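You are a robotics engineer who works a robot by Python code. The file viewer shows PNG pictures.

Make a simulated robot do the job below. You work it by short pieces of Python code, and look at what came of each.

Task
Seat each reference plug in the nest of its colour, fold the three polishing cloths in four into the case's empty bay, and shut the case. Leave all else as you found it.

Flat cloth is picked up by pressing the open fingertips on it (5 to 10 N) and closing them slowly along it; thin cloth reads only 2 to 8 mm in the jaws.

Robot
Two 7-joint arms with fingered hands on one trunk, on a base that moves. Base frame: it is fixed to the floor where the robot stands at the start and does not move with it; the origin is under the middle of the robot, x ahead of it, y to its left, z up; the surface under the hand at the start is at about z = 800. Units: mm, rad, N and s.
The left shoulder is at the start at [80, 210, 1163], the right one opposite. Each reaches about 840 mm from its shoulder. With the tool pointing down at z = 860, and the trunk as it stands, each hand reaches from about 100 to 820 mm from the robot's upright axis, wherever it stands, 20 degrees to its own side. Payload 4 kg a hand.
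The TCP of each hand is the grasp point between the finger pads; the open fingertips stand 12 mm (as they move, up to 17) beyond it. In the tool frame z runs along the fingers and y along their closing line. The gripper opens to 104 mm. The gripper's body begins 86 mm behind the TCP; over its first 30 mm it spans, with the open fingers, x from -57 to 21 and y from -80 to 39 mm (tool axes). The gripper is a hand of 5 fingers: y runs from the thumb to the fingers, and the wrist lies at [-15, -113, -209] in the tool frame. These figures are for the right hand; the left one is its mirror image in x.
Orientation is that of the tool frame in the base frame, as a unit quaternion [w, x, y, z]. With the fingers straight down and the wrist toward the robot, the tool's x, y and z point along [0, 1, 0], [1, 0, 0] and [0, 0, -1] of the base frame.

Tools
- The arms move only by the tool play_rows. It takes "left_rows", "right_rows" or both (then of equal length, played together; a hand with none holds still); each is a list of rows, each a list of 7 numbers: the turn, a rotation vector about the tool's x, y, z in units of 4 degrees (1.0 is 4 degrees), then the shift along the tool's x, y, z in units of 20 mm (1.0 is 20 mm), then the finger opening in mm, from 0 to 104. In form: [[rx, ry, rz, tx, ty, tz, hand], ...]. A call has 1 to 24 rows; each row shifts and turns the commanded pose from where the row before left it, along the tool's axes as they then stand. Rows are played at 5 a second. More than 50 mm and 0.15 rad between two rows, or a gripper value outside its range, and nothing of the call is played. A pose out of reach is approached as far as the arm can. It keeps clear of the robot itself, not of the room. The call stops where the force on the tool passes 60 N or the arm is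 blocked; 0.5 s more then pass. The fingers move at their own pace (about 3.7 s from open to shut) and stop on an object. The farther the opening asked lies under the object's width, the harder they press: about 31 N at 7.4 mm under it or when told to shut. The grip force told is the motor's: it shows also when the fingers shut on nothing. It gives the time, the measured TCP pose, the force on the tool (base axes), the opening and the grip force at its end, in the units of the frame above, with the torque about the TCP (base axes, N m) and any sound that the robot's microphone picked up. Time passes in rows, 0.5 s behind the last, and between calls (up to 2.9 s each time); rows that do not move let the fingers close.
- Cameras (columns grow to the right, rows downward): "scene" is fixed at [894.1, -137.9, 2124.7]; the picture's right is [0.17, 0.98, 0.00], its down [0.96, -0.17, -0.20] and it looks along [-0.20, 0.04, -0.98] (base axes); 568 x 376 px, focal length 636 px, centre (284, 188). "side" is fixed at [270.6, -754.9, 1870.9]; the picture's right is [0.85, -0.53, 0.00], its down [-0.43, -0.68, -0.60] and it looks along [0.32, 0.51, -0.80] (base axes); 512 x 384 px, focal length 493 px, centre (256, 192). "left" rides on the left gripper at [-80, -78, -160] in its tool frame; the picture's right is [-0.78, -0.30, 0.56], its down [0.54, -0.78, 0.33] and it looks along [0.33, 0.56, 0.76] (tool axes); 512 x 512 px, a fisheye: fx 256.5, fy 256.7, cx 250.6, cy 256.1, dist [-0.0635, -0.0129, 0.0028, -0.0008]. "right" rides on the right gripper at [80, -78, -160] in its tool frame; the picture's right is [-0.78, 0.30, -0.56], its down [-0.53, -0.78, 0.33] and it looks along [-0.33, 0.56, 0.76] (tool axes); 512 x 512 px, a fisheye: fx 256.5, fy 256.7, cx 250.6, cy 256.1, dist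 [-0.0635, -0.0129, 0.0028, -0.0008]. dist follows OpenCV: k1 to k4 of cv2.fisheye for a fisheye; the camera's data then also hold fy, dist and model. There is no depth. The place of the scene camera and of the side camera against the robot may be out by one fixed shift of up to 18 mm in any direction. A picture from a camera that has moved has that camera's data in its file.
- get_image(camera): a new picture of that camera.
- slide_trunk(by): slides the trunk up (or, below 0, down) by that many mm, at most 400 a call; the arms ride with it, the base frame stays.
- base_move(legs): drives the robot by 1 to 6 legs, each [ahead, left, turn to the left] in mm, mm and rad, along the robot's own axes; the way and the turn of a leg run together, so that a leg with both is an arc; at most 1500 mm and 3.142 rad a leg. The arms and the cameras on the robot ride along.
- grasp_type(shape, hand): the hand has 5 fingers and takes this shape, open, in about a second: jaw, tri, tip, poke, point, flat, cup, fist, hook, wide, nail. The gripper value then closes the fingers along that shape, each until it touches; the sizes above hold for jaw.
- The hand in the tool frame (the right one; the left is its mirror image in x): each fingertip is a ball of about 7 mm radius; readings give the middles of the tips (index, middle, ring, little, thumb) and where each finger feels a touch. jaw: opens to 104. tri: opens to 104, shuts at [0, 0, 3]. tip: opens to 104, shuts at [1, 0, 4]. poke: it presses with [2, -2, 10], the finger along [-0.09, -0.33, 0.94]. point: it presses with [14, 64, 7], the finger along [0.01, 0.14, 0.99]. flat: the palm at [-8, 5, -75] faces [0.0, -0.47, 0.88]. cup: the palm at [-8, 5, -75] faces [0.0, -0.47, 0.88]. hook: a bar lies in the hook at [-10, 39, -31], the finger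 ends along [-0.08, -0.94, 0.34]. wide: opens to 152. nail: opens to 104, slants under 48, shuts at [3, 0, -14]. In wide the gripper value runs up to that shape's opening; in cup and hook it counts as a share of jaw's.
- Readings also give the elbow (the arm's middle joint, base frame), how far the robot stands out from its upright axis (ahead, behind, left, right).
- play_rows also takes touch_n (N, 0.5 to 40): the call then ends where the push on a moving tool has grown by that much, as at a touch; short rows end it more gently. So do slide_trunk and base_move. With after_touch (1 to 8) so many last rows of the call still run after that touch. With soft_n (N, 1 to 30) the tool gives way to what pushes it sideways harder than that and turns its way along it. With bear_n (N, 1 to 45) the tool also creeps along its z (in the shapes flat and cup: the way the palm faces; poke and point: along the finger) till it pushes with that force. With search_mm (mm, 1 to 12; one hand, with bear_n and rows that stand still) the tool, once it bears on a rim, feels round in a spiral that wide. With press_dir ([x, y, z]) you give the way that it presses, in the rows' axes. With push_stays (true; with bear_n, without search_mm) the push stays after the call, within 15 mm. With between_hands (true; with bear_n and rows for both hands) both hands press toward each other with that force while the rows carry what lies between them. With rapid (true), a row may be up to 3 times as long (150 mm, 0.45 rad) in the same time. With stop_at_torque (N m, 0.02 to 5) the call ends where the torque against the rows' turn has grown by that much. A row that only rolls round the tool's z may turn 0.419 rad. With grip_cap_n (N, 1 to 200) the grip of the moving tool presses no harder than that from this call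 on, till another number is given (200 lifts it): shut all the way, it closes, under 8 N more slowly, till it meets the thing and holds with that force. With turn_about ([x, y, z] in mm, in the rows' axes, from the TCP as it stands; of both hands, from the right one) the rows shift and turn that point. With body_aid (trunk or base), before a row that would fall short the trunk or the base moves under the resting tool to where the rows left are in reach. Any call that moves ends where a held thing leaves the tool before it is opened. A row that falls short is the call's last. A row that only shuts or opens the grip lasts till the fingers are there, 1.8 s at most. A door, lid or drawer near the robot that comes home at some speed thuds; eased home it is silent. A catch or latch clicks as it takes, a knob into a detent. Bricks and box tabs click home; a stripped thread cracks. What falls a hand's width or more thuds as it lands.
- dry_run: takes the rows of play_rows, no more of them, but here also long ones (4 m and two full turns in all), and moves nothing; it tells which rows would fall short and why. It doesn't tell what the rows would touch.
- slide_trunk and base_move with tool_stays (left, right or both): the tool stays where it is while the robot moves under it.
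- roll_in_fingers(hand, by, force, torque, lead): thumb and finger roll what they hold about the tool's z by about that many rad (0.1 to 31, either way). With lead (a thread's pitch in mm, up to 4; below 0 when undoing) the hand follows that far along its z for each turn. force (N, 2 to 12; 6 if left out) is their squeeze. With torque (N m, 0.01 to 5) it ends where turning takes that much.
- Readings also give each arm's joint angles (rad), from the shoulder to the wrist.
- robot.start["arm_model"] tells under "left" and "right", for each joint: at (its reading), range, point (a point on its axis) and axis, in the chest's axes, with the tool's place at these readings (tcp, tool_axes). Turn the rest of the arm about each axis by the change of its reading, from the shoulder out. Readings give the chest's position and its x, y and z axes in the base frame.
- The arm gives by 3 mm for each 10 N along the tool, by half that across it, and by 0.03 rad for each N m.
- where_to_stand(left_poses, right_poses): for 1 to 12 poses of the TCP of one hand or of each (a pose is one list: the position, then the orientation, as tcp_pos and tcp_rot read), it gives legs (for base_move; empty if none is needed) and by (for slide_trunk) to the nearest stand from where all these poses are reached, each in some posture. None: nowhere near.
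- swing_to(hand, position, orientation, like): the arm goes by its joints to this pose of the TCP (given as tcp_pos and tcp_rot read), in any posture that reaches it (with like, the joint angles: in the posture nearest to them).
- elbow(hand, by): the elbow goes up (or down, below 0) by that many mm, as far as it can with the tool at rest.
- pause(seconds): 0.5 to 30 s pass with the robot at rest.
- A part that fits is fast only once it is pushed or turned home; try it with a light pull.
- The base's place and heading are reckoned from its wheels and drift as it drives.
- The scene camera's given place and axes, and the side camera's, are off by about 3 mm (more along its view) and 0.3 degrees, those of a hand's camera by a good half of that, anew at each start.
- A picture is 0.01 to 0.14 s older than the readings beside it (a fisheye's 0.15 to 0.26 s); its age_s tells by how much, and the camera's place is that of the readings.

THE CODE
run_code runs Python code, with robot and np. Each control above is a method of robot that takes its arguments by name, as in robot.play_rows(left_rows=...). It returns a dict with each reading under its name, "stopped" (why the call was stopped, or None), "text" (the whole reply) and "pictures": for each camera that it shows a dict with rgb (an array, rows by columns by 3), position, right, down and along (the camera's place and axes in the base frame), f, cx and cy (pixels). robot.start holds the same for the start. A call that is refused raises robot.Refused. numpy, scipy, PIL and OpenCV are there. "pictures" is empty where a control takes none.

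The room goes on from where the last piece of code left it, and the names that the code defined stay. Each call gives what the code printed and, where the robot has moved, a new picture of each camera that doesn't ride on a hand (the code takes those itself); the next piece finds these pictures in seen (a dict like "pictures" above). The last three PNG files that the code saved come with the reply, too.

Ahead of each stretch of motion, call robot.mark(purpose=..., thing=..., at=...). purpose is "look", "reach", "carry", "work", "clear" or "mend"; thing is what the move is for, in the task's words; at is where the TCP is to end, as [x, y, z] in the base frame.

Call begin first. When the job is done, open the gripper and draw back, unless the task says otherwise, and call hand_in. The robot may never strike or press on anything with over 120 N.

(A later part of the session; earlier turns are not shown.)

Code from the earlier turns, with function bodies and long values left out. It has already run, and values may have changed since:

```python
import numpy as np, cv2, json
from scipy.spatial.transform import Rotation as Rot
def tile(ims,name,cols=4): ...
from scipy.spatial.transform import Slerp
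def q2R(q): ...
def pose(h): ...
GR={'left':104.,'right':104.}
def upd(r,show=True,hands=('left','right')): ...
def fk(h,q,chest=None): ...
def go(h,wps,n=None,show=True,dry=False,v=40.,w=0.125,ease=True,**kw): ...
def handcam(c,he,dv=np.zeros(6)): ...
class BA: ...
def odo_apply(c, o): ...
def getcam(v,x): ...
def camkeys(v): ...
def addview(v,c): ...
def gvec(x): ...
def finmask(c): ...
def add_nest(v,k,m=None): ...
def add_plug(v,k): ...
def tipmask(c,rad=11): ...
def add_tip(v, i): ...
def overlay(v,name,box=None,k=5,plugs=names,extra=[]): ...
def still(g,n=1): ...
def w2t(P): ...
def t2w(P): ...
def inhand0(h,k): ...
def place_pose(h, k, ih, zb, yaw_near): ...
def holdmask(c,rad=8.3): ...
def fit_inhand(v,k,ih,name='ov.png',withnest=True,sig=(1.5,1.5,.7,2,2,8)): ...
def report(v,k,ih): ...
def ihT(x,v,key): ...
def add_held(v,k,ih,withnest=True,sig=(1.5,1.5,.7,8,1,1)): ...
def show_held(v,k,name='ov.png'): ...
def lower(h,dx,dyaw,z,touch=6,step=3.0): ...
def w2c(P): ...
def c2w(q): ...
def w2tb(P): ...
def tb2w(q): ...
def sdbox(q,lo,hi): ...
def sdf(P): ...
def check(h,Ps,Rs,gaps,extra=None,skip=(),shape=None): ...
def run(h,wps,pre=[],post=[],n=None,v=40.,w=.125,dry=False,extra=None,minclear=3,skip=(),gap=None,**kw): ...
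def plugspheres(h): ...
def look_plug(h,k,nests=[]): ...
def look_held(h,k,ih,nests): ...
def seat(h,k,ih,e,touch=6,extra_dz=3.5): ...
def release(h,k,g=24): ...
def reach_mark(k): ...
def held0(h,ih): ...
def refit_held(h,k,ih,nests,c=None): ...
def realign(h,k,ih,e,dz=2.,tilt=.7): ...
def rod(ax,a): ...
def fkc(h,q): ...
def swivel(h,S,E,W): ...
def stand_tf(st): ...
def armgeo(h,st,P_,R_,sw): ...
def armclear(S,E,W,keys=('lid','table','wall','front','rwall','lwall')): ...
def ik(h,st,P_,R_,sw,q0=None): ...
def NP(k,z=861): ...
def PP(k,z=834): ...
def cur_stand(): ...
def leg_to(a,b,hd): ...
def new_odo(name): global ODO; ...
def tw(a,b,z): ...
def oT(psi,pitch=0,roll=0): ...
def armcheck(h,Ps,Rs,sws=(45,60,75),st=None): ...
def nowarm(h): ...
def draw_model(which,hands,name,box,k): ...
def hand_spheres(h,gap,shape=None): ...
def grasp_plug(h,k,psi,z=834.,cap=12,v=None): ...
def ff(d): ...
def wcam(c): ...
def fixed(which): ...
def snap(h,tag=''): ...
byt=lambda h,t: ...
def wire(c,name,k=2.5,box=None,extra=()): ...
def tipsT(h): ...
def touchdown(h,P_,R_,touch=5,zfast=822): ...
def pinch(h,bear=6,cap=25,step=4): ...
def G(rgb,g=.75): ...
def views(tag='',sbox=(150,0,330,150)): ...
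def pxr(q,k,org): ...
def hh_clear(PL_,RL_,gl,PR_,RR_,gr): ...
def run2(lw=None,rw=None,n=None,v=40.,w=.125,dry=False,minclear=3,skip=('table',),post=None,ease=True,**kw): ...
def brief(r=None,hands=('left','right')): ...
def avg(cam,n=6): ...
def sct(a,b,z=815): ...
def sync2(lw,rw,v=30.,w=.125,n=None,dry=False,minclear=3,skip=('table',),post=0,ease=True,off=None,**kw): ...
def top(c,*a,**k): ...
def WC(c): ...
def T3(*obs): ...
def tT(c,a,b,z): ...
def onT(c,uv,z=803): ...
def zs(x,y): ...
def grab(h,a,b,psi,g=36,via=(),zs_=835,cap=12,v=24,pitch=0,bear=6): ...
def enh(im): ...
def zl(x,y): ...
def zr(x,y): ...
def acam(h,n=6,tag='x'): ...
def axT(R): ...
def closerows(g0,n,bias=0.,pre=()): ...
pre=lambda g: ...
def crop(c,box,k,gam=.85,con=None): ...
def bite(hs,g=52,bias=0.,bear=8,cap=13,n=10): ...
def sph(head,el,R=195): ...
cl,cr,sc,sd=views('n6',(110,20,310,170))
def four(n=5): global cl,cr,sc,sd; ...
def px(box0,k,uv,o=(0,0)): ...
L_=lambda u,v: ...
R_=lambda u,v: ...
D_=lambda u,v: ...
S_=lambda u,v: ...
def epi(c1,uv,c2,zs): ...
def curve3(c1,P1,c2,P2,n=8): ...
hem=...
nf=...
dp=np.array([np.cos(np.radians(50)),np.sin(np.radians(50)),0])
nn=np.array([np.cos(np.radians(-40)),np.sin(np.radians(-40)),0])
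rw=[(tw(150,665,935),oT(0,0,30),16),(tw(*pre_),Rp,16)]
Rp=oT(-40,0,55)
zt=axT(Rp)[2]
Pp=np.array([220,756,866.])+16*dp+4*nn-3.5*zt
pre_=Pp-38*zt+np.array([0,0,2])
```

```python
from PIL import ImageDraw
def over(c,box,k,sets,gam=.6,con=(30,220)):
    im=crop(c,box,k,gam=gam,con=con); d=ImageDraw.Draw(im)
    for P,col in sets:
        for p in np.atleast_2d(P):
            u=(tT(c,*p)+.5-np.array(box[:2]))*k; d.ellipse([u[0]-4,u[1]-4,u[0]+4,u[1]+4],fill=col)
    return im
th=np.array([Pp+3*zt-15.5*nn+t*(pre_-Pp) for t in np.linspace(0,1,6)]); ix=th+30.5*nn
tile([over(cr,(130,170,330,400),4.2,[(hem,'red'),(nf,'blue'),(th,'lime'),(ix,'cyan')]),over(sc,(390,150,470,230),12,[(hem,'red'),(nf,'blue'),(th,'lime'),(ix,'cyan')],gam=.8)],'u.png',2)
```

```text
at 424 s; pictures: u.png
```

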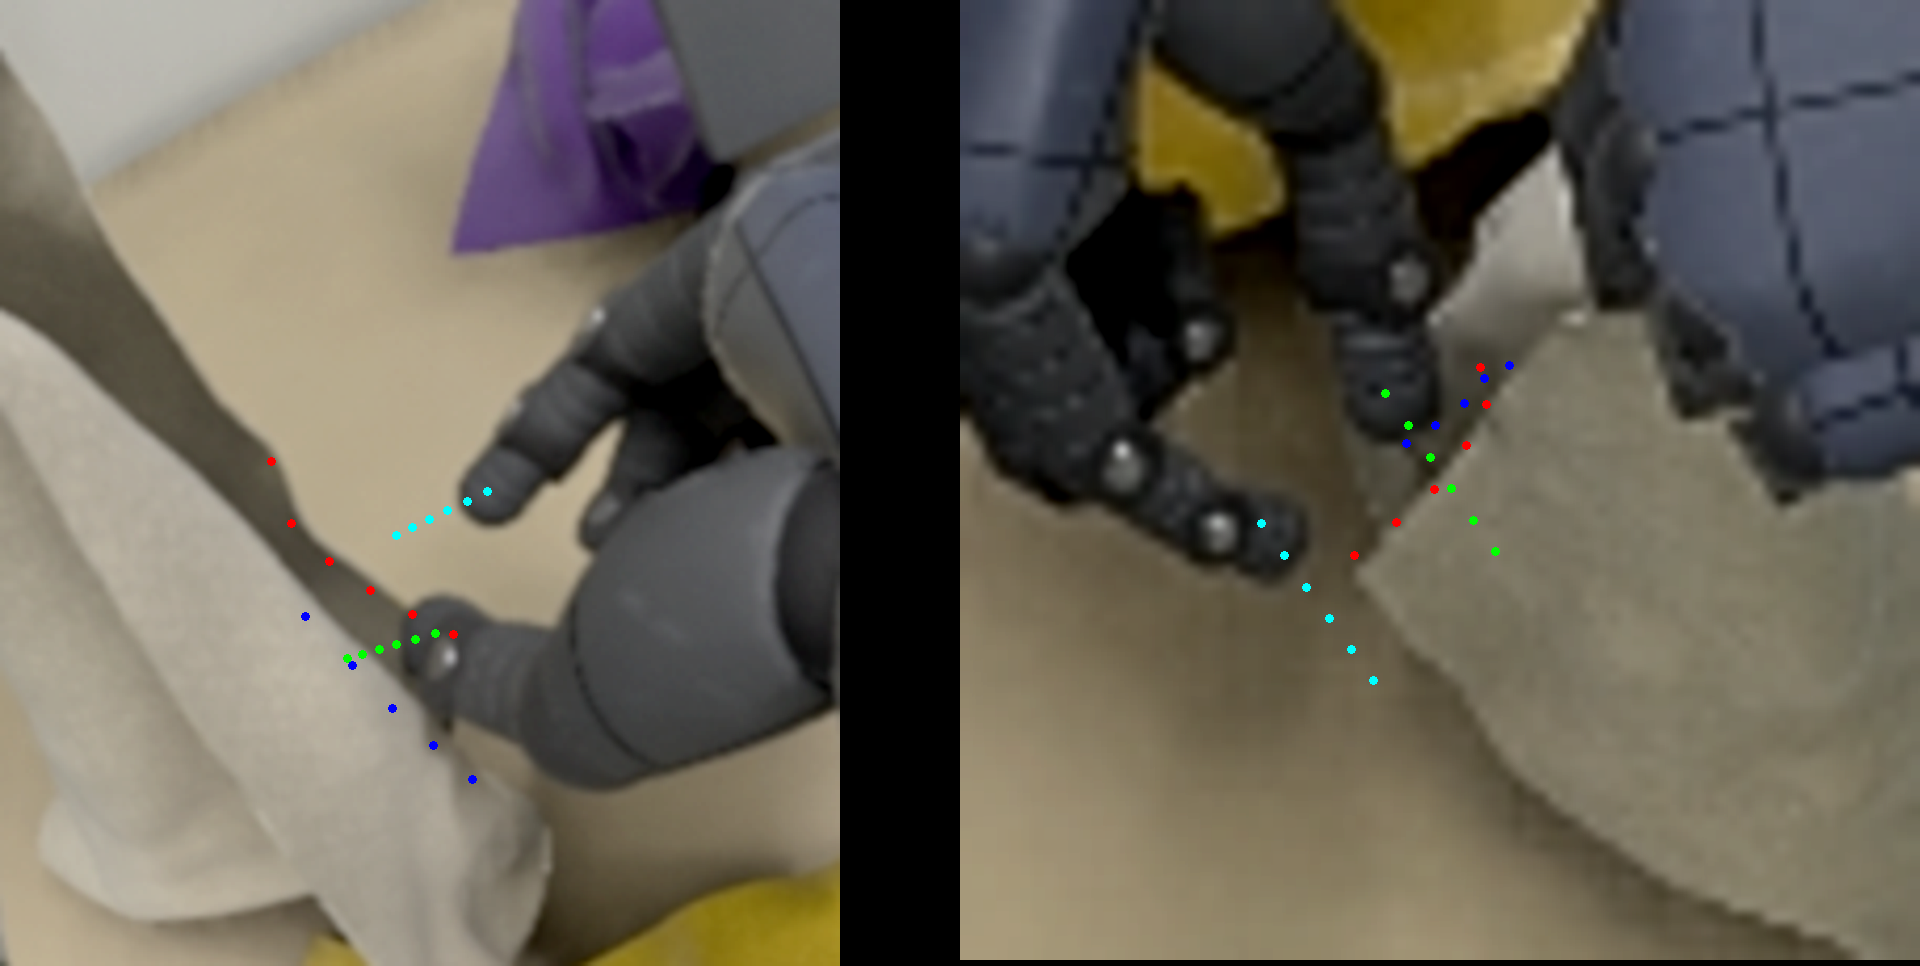

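```python
r=run2(rw=[(tw(*(Pp+np.array([0.5,-0.3,-1]))),Rp,16)],v=12,minclear=6,post={'right':[[0,0,0,0,-.05,0,12],[0,0,0,0,0,0,0],[0,0,0,0,0,0,0]]},grip_cap_n=10)
four(4)
tile([crop(cr,(150,170,350,370),4.5,gam=.6,con=(30,220)),crop(sc,(390,150,480,240),10,gam=.8,con=(30,220))],'u.png',2)
```

```text
right clear {'front': (28.0, 1, (-42, -5, -98)), 'lwall': (12.2, 2, (-42, 24, -76))} arm {23: (95.0, 'front', 5), 38: (88.0, 'table', 5)} Dmax 310
6 rows; hands apart (64, 5, (-3, 10, 4), (86, -88, -173)) ['every row is in reach']
t 427.0 stopped None []
   right T [231.5 764.3 866.7] psi -40.0 F [-1.2, 0.2, 0.7] gap 0.0 grip 9.8 sw 34 tips [[0.8, 5.7, 5.1], [-0.8, -7.8, 3.4]]
at 428 s; pictures: scene, side, u.png
```

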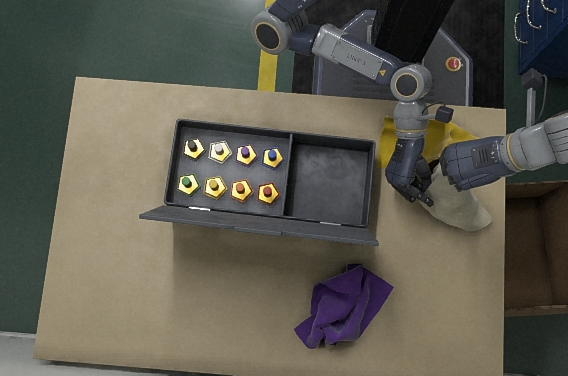

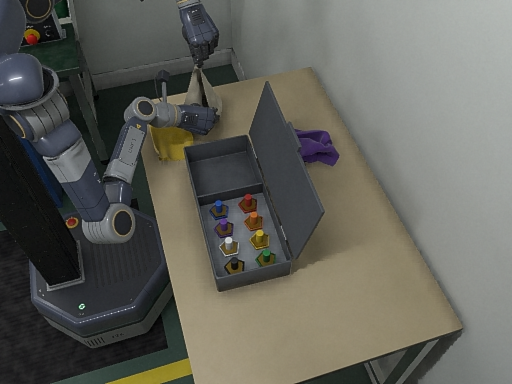

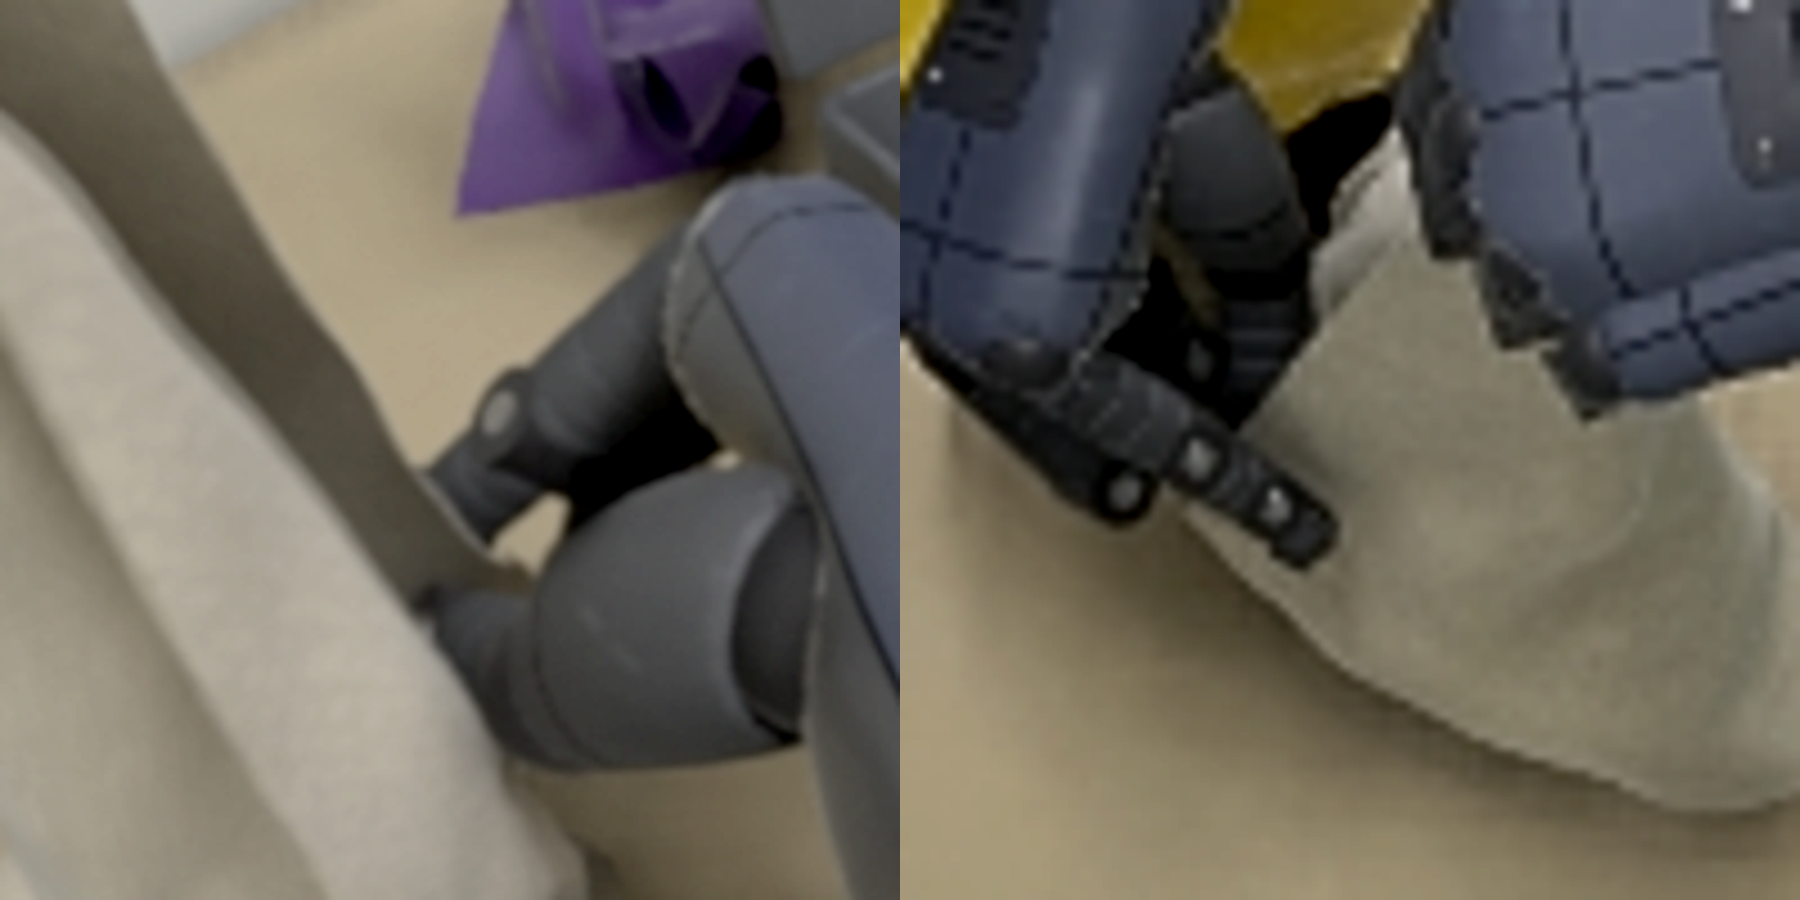

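```python
def tipmid(h): return tipsT(h)[[0,4]].mean(0)
print(tipmid('left'),tipmid('right'),np.linalg.norm(tipmid('left')-tipmid('right')))
robot.mark(purpose='work',thing='white polishing cloth (spread its top hem)',at=[float(x) for x in tw(296,742,922)])
lw=[(tw(192,782,1028),oT(-86),0),(tw(172,798,1016),oT(-95),0)]
rw=[(tw(268,750,880),oT(-20,0,42),0),(tw(296,742,922),oT(12,0,20),0)]
r=sync2(lw,rw,v=14,post=2,touch_n=8)
print(np.linalg.norm(tipmid('left')-tipmid('right')))
cl,cr,sc,sd=views('n7',(130,20,310,170))
```

```text
[ 200.85  768.53 1036.99] [232.93 767.69 864.27] 175.67447178313597
left clear {} arm {75: (299.0, 'lid', 0), 90: (299.0, 'lid', 0)} Dmax 396
right clear {'lwall': (15.1, 1, (-42, 24, -76)), 'lid': (9.5, 6, (-42, 24, -76))} arm {19: (53.0, 'table', 7), 34: (70.0, 'front', 10)} Dmax 389
11 rows; hands apart (-11, 7, (17, 24, -76), (86, -88, -173)) TCP dist 165..174 ['every row is in reach']
Traceback (most recent call last):
  File "code177", line 6, in <module>
    r=sync2(lw,rw,v=14,post=2,touch_n=8)
  File "code115", line 29, in sync2
    assert ok and hc[0]>=5 and dr[0]=='every row is in reach'
           ^^^^^^^^^^^^^^^^^^^^^^^^^^^^^^^^^^^^^^^^^^^^^^^^^^
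AssertionError
at 428 s; pictures: scene, side
```

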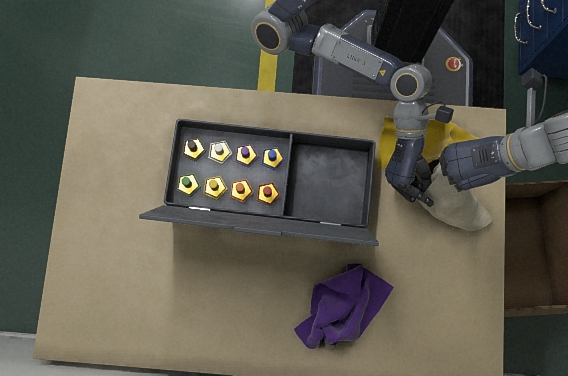

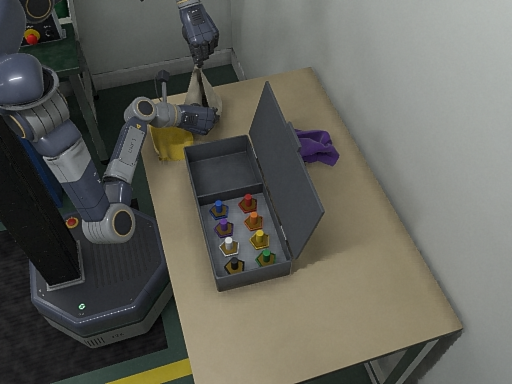

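```python
from scipy.optimize import minimize
pL0,RL0=pose('left'); pR0,RR0=pose('right')
def toT(p): return w2tb(t2w(p))
htool=RR0.inv().apply((pL0-pR0)/np.linalg.norm(pL0-pR0)); print('hem axis in R tool',htool.round(2))
SL=hand_spheres('left',8); SR=hand_spheres('right',2)
def clr(pL,RL,pR,RR,SL=SL,SR=SR):
    a=RL.apply(SL[:,:3])+pL; b=RR.apply(SR[:,:3])+pR
    hh=(np.linalg.norm(a[:,None]-b[None],axis=2)-SL[:,3:4]-SR[:,3][None]).min()
    W=t2w(np.vstack([a,b])); rad=np.r_[SL[:,3],SR[:,3]]
    env=min((d-rad).min() for k,d in sdf(W).items())
    return hh,env
def interp(W,m=4):
    out=[]
    for i in range(len(W)-1):
        sL=Slerp([0,1],Rot.concatenate([W[i][1],W[i+1][1]])); sR=Slerp([0,1],Rot.concatenate([W[i][3],W[i+1][3]]))
        for t in np.linspace(0,1,m+1)[1:]:
            out.append((W[i][0]*(1-t)+W[i+1][0]*t,sL(t),W[i][2]*(1-t)+W[i+1][2]*t,sR(t)))
    return out
link=tw(135,813,808)
fin=np.array([152,815,998,-112, 308,750,1026,62,0,-28.])
x0=np.array([[195,790,1028,-88, 265,760,882,-20,0,45],[175,815,1015,-96, 295,755,925,15,0,22],[160,820,1003,-105, 308,750,980,42,0,-5]],float)
def mk(x): return (tw(*x[:3]),oT(x[3]),tw(*x[4:7]),oT(x[7],x[8],x[9]))
def cost(v,show=False):
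    X=v.reshape(3,10); W=[(pL0,RL0,pR0,RR0)]+[mk(x) for x in X]+[mk(fin)]; c=0
    for i,(a,Ra,b,Rb) in enumerate(interp(W,3)):
        hh,env=clr(a,Ra,b,Rb); d=np.linalg.norm(a-b); ang=np.degrees(np.arccos(np.clip(Rb.apply(htool)@((a-b)/d),-1,1))); dl=np.linalg.norm(a-link)
        c+=max(0,22-hh)**2+max(0,22-env)**2+4*max(0,d-172)**2+.05*max(0,160-d)**2+.1*max(0,ang-20)**2+.5*max(0,dl-(243-i*4))**2
        if show: print(i,round(hh),round(env),round(d),round(ang),round(dl))
    return c+.004*np.sum((X-x0)**2)
import time; t0=time.time()
res=minimize(cost,x0.ravel(),method='L-BFGS-B',options=dict(maxiter=40,eps=.3)); print(time.time()-t0,res.fun); X=res.x.reshape(3,10); print(X.round()); cost(res.x,True)
```

```text
hem axis in R tool [ 0.76 -0.14 -0.63]
17.632785081863403 3.3163738051798863
[[ 194.  799. 1033.  -87.  266.  768.  886.  -17.    7.   45.]
 [ 174.  825. 1019.  -93.  292.  752.  922.   26.   12.   19.]
 [ 161.  822. 1004. -104.  307.  748.  978.   47.    4.  -10.]]
0 50 22 170 5 241
1 35 29 167 9 237
2 23 40 166 13 233
3 22 29 163 15 226
4 29 28 164 17 220
5 41 23 169 19 215
6 29 35 164 19 209
7 22 50 163 19 204
8 22 70 166 20 198
9 28 77 166 20 196
10 33 87 168 21 193
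11 37 93 171 21 191
at 428 s; pictures: none, as the robot has not moved
```

```python
W=[mk(x) for x in X[:2]]
robot.mark(purpose='work',thing='white polishing cloth (spread its top hem)',at=[float(x) for x in W[-1][2]])
r=sync2([(w[0],w[1],0) for w in W],[(w[2],w[3],0) for w in W],v=14,post=2,touch_n=8)
print(np.linalg.norm(tipmid('left')-tipmid('right')))
cl,cr,sc,sd=views('n7',(130,20,310,170))
```

```text
left clear {} arm {75: (301.0, 'lid', 0), 90: (301.0, 'lid', 0)} Dmax 396
right clear {'lwall': (19.7, 0, (-42, 24, -76)), 'lid': (22.6, 11, (-42, -5, -98))} arm {19: (54.0, 'table', 9), 34: (71.0, 'table', 7)} Dmax 380
12 rows; hands apart (23, 6, (-3, 27, -52), (86, -88, -173)) TCP dist 164..174 ['every row is in reach']
t 432.7 stopped None []
   left T [ 173.7  824.8 1019.2] psi -93.1 F [-0.5, -0.2, -1.0] gap 7.2 grip 13.5 sw 84 tips [[-0.9, 7.1, 3.2], [-2.5, -7.1, 2.2]]
   right T [291.1 751.8 922.2] psi 25.6 F [-0.6, 0.5, 0.7] gap 0.0 grip 9.9 sw 120 tips [[2.0, -0.7, 2.8], [-8.8, -0.7, 2.0]]
172.2107410333252
at 433 s; pictures: scene, side, hands.png, fixed.png
```

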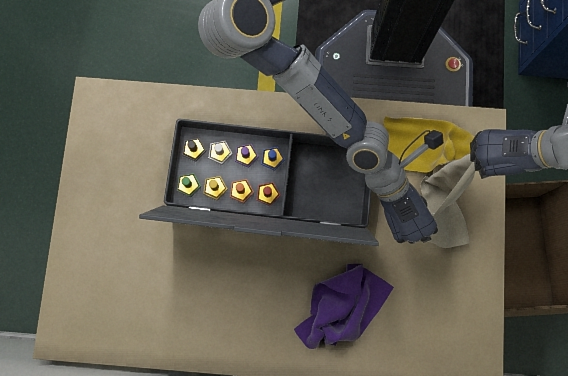

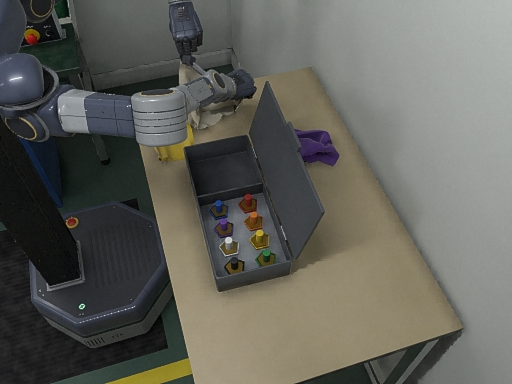

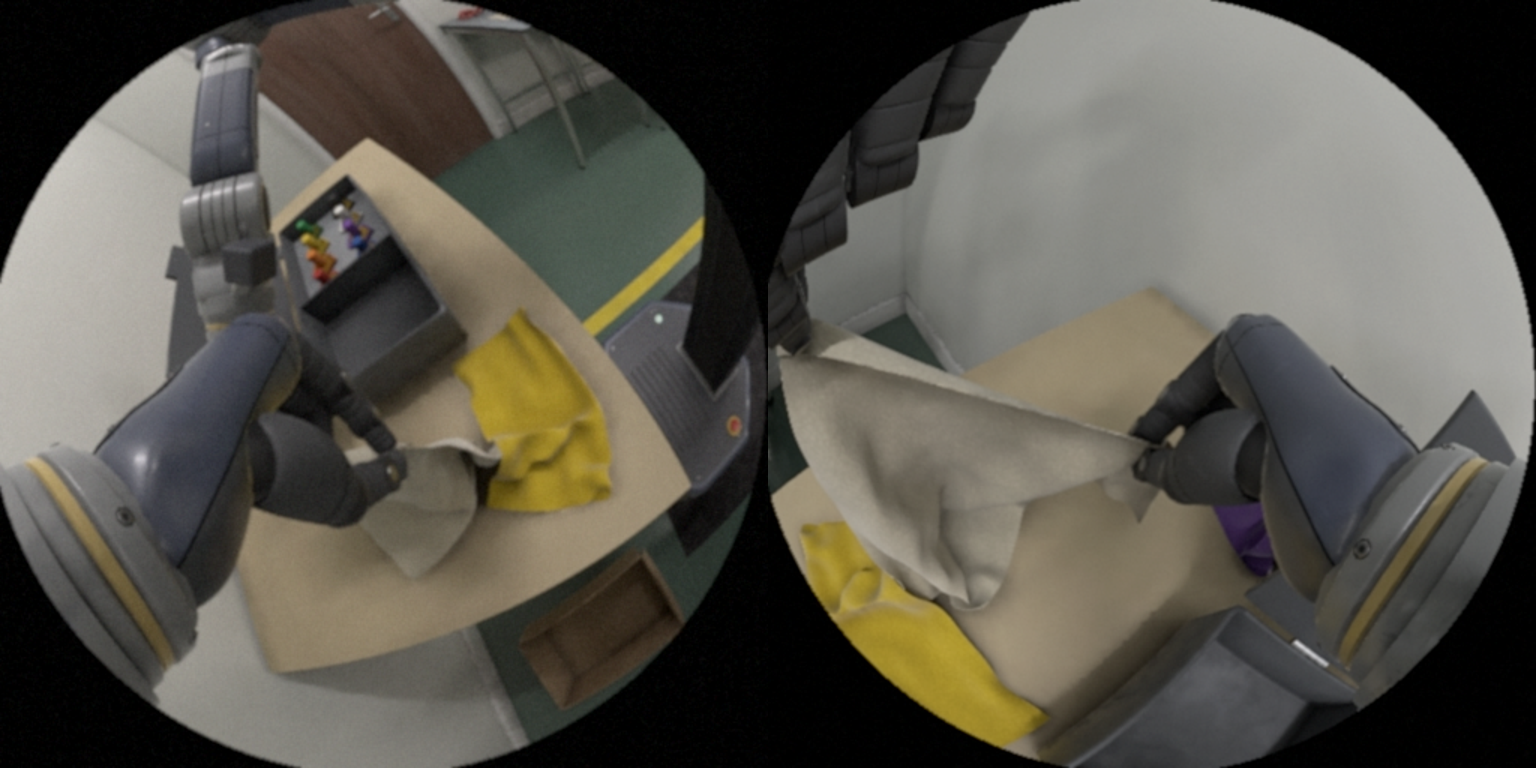

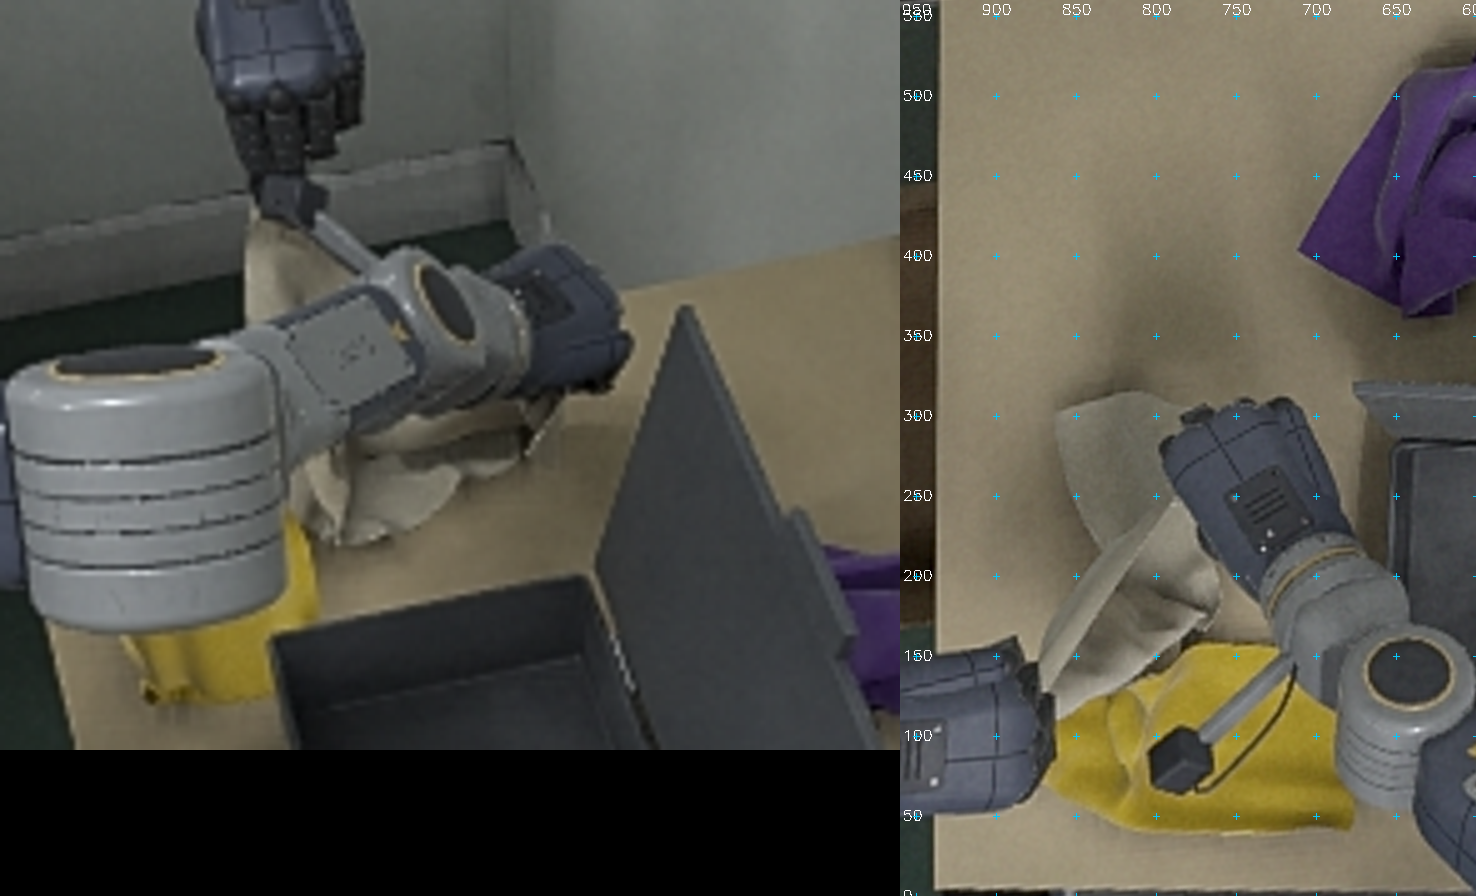

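```python
four(5)
tile([crop(cr,(0,200,300,430),4,gam=.7,con=(30,220)),crop(cr,(200,260,300,360),9,gam=.6,con=(30,220))],'u.png',1)
tile([crop(cl,(220,190,430,400),4.3,gam=.7,con=(30,220)),crop(sd,(180,85,260,135),11,gam=.6,con=(30,220))],'t.png',2)
```

```text
at 433 s; pictures: u.png, t.png
```

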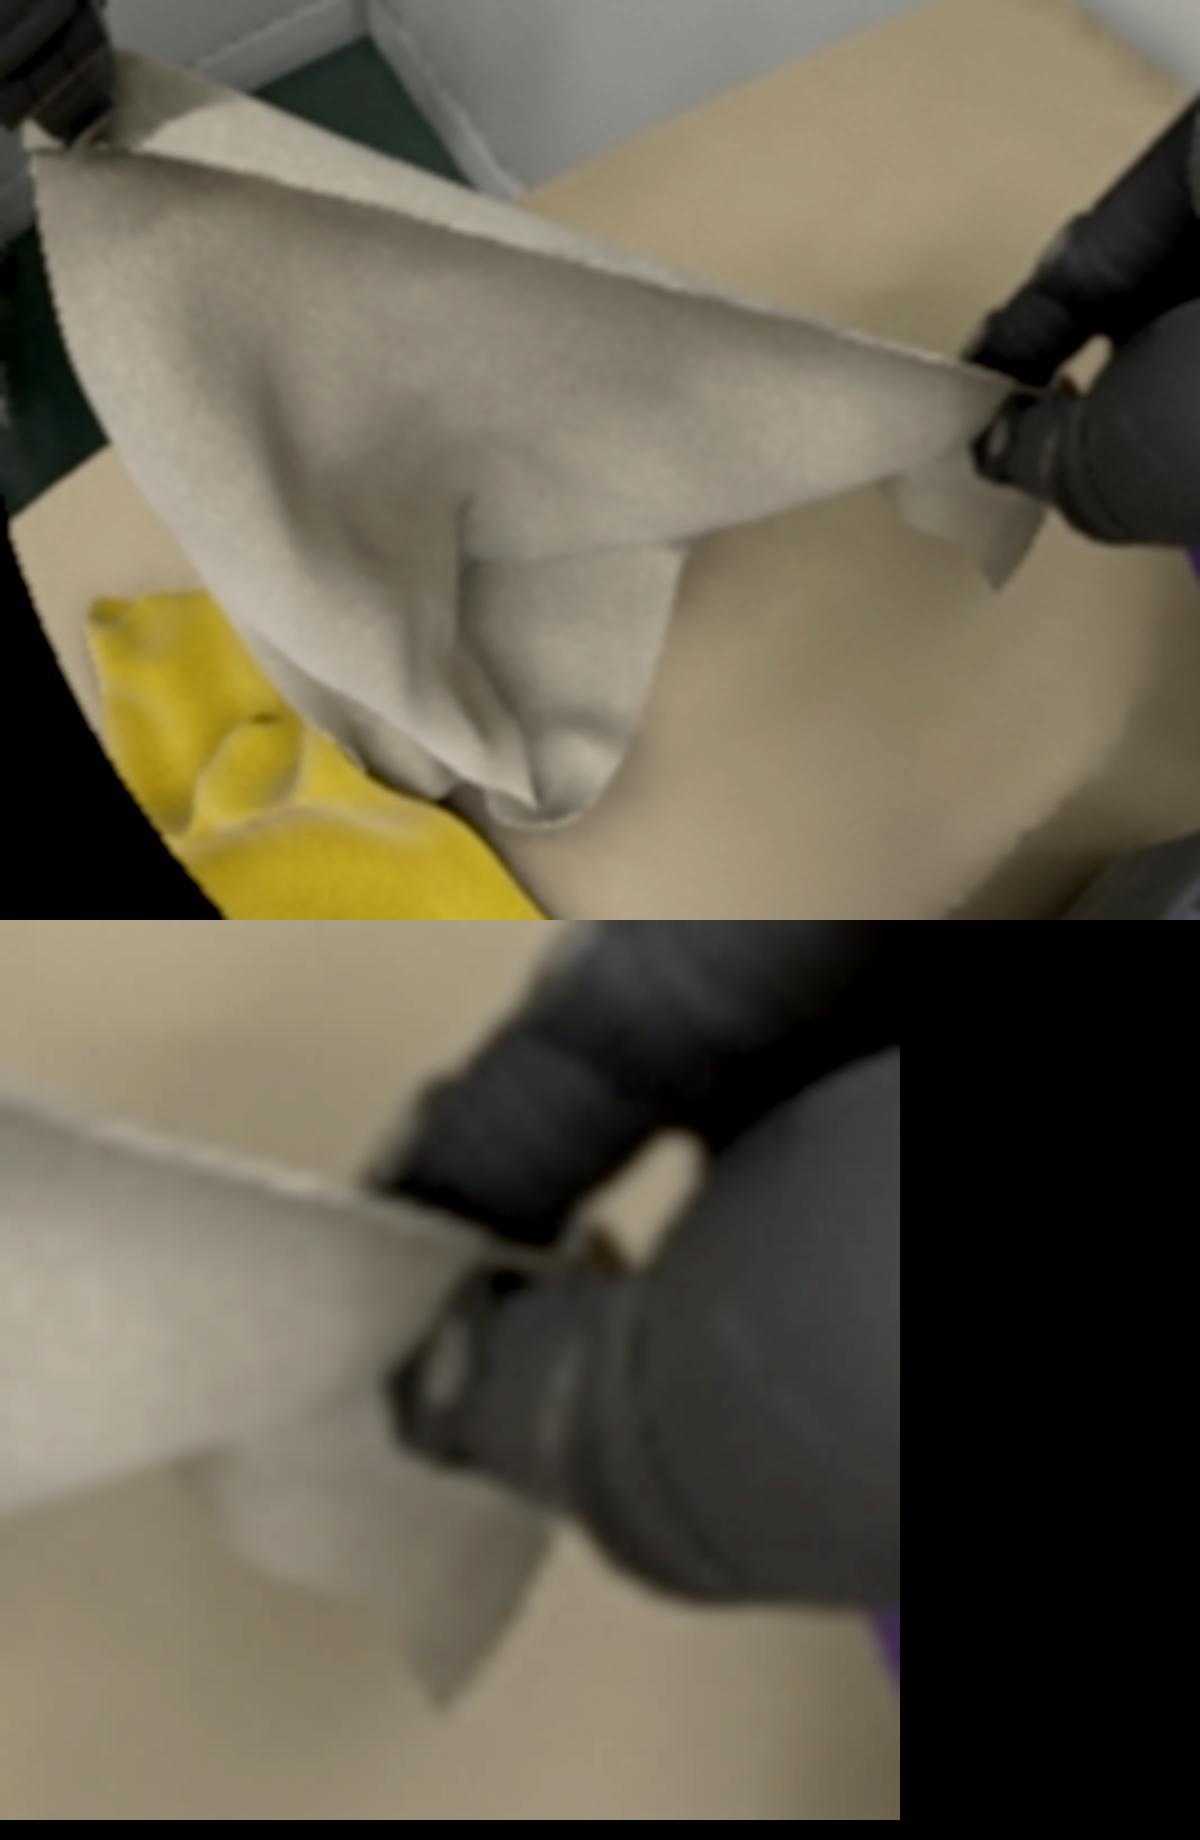

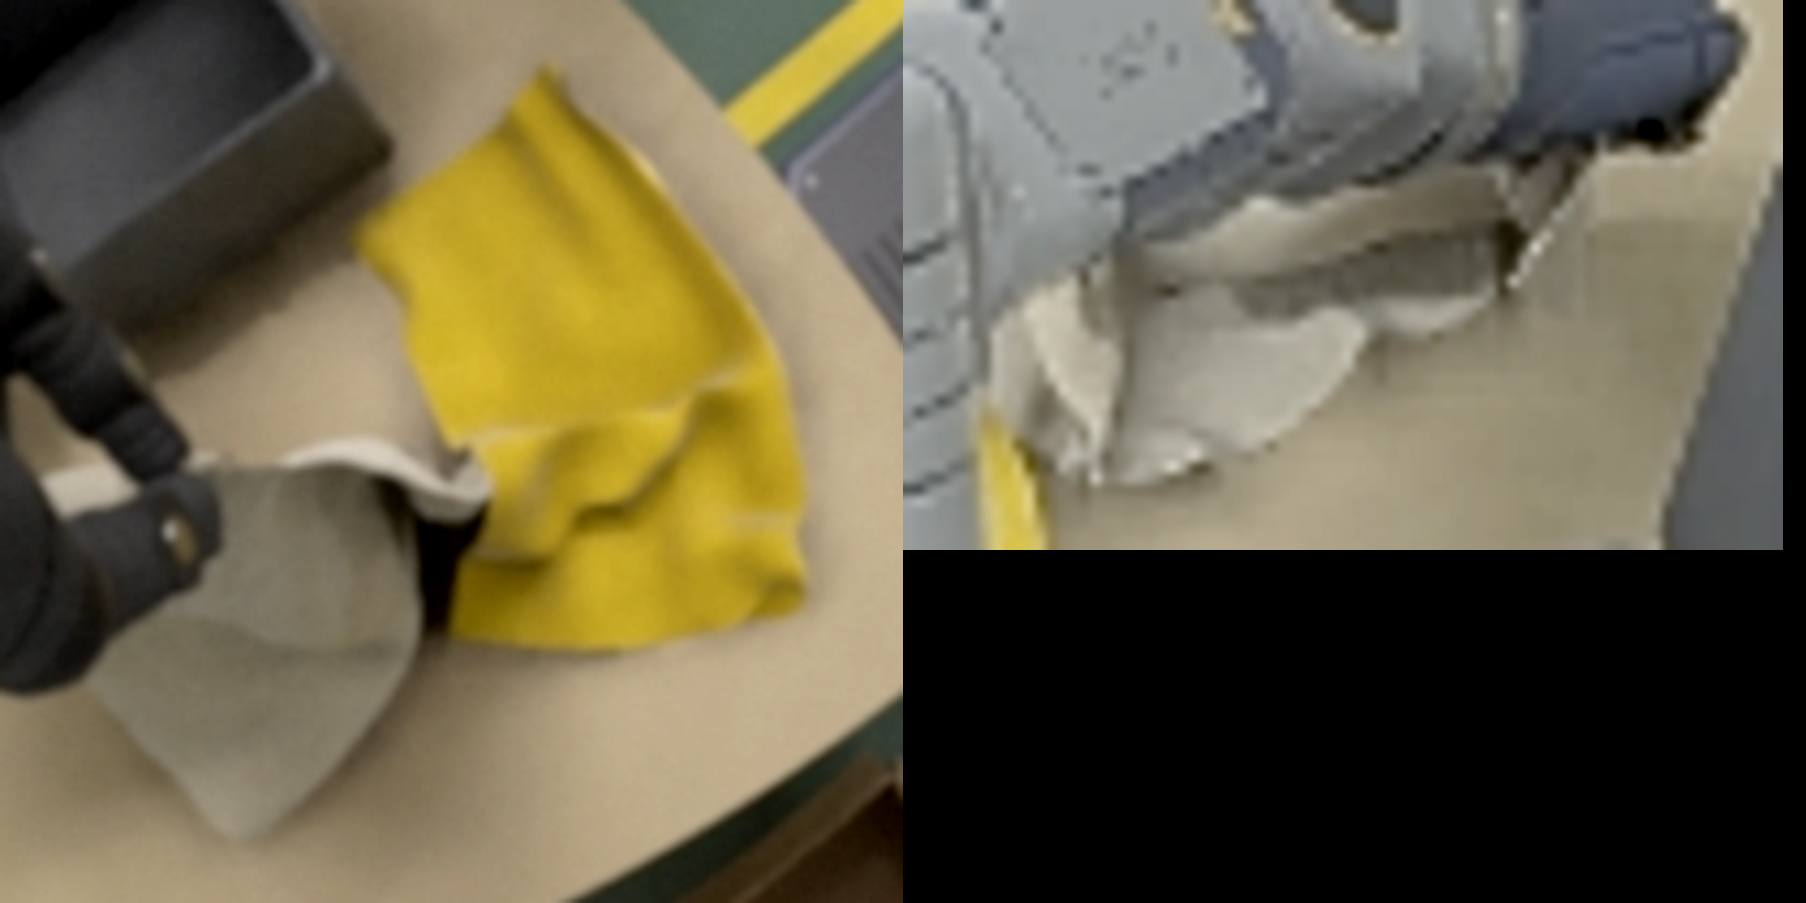

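```python
D_=lambda u,v:px((180,85),11,(u,v),(903,0)); R_=lambda u,v:px((0,200),4,(u,v))
print('W2',T3((cr,R_(998,590)),(sd,D_(1510,290))), tipmid('right'))
for q in [(1100,480),(1200,465),(1300,410),(1365,330),(1440,335),(1500,290)]: print(onT(sd,D_(*q),804))
for q in [(540,825),(620,760),(660,650),(685,550)]: print('r',onT(cr,R_(*q),804))
pL0,RL0=pose('left'); pR0,RR0=pose('right')
Xn=np.array([[180,820,985,-98, 299,730,892,45,4,4],[180,820,950,-102, 300,722,864,52,0,-8],[170,845,912,-105, 290,745,838,52,0,-8],[160,862,893,-108, 282,762,826,52,0,-8]],float)
def show(X):
    W=[(pL0,RL0,pR0,RR0)]+[mk(x) for x in X]
    for i,(a,Ra,b,Rb) in enumerate(interp(W,2)):
        hh,env=clr(a,Ra,b,Rb); print(i,round(hh),round(env),round(np.linalg.norm(a-b)),round(np.linalg.norm(a-link)))
show(Xn)
```

```text
W2 (array([285.7, 725.9, 885.7]), array([-0.1,  0.2,  0.6, -0.5])) [292.17 749.65 918.72]
[179.2 770.2 804. ]
[206.2 767.5 804. ]
[237.3 779.3 804. ]
[262.3 803.7 804. ]
[281.5 795.5 804. ]
[302.1 807.4 804. ]
r [176.5 761.5 804. ]
r [208.  762.2 804. ]
r [239.3 779.1 804. ]
r [265.9 797.5 804. ]
0 42 19 172 199
1 43 18 176 183
2 39 22 176 166
3 36 28 177 149
4 38 37 175 131
5 39 26 173 114
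6 39 20 172 107
7 38 14 171 101
at 433 s; pictures: none, as the robot has not moved
```

```python
Xn=np.array([[185,820,985,-98, 298,742,890,45,4,2],[188,823,932,-102, 302,737,842,50,0,-8],[165,845,895,-106, 281,749,824,50,0,-8]],float)
show(Xn); W=[mk(x) for x in Xn]
robot.mark(purpose='work',thing='white polishing cloth (lay its corner out)',at=[float(x) for x in W[-1][2]])
r=sync2([(w[0],w[1],0) for w in W],[(w[2],w[3],0) for w in W],v=16,post=1)
four(4)
tile([crop(cr,(60,180,360,430),3,gam=.7,con=(30,220)),crop(cl,(170,150,440,400),3,gam=.7,con=(30,220))],'u.png',2)
```

```text
0 34 26 168 199
1 28 30 167 184
2 24 33 168 159
3 21 30 169 135
4 26 21 167 115
5 32 12 166 97
left clear {} arm {69: (256.0, 'table', 12), 84: (256.0, 'table', 12)} Dmax 408
right clear {'lid': (22.3, 0, (-42, -5, -98))} arm {105: (76.0, 'lid', 7), 120: (76.0, 'lid', 7)} Dmax 422
13 rows; hands apart (22, 7, (-6, 24, -76), (86, -88, -173)) TCP dist 166..169 ['every row is in reach']
t 437.5 stopped None []
   left T [165.5 845.  894.9] psi -106.0 F [-0.2, 0.9, -0.2] gap 7.2 grip 13.1 sw 80 tips [[-0.9, 7.1, 3.2], [-1.7, -6.0, 1.1]]
   right T [281.6 749.8 823.7] psi 50.0 F [-0.1, 1.1, 0.4] gap 0.0 grip 10.8 sw 63 tips [[2.0, -0.7, 2.8], [-8.9, -0.3, 1.6]]
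at 438 s; pictures: scene, side, u.png
```

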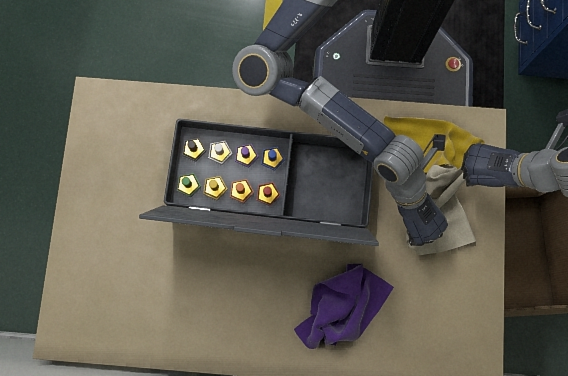

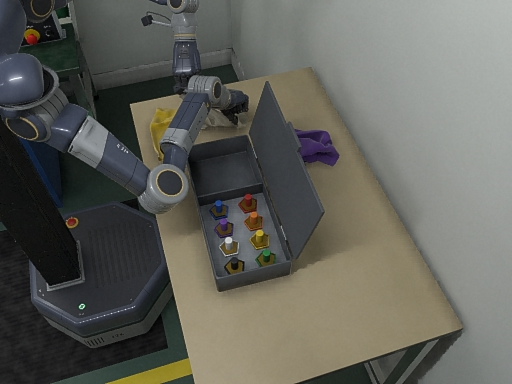

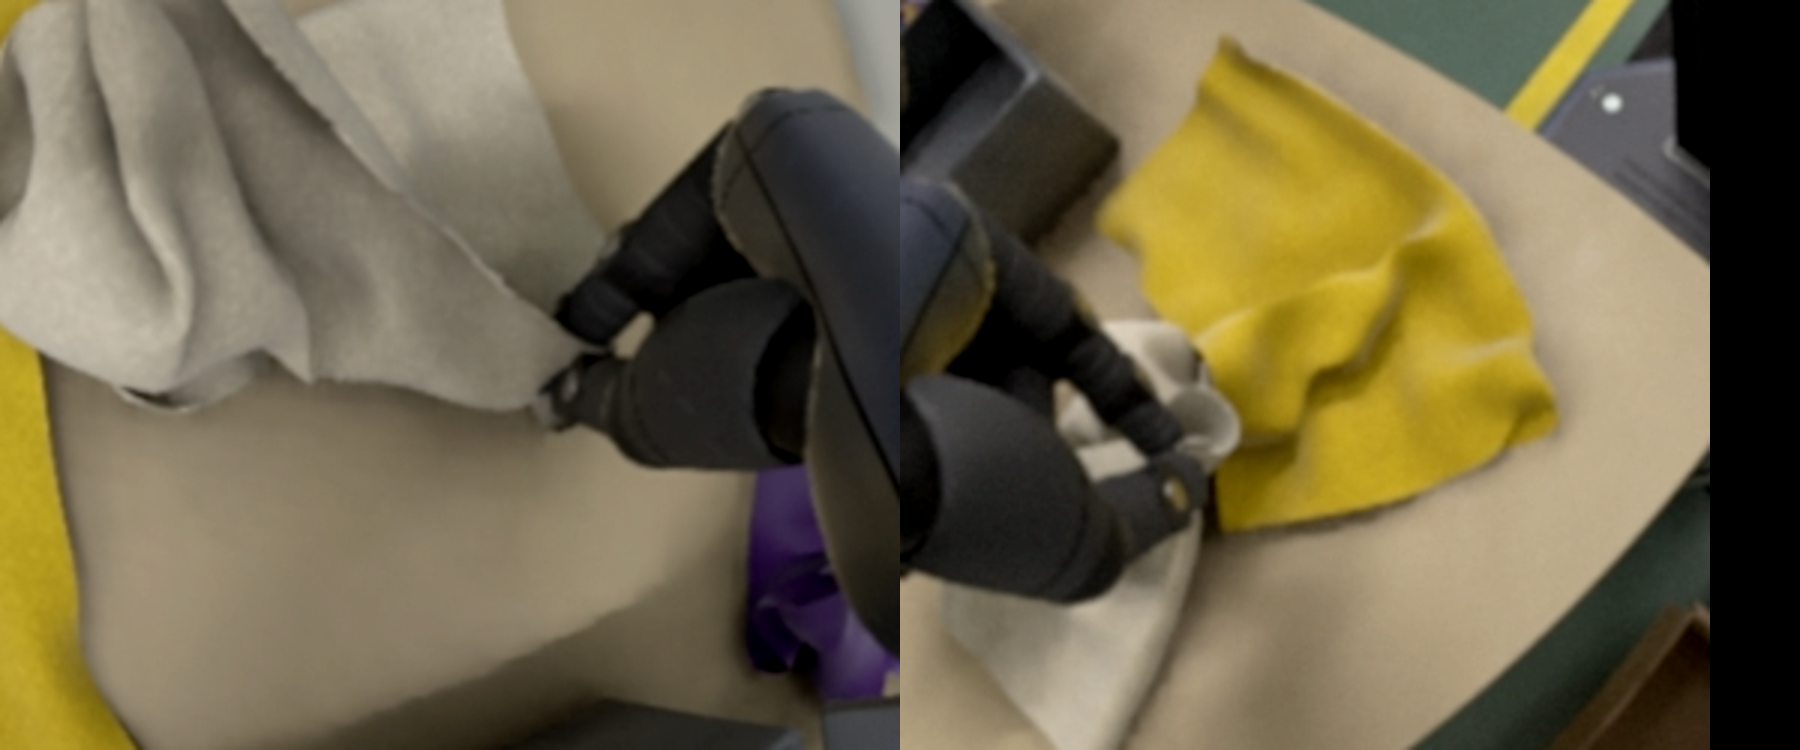

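```python
robot.mark(purpose='reach',thing='white polishing cloth (second corner)',at=[float(x) for x in tw(300,740,865)])
r=robot.play_rows(right_rows=[[0,0,0,0,0,0,14],[0,0,0,0,0,0,20],[0,0,0,0,0,-.1,26]]); GR['right']=26; upd(r,False)
r=run2(rw=[(tw(283,748,850),oT(48,0,-8),40),(tw(288,745,868),oT(45,0,-8),52)],v=14)
four(4)
tile([crop(cr,(100,200,360,430),3.5,gam=.7,con=(30,220)),crop(sd,(195,85,275,150),11,gam=.6,con=(30,220)),top(cr,220,380,670,850,z=803,k=5,gam=.7,grid=20),top(sc,220,380,670,850,z=803,k=5,gam=.7,grid=20)],'u.png',2)
```

```text
right clear {} arm {48: (76.0, 'front', 1), 63: (96.0, 'lid', 0)} Dmax 408
6 rows; hands apart (31, 0, (-6, 24, -76), (86, -88, -173)) ['every row is in reach']
t 440.9 stopped None []
   right T [287.5 745.  868.3] psi 45.1 F [0.0, 0.4, 1.4] gap 49.7 grip 0.1 sw 63 tips [[-0.5, 31.9, 4.0], [0.7, -33.5, 3.2]]
at 441 s; pictures: scene, side, u.png
```

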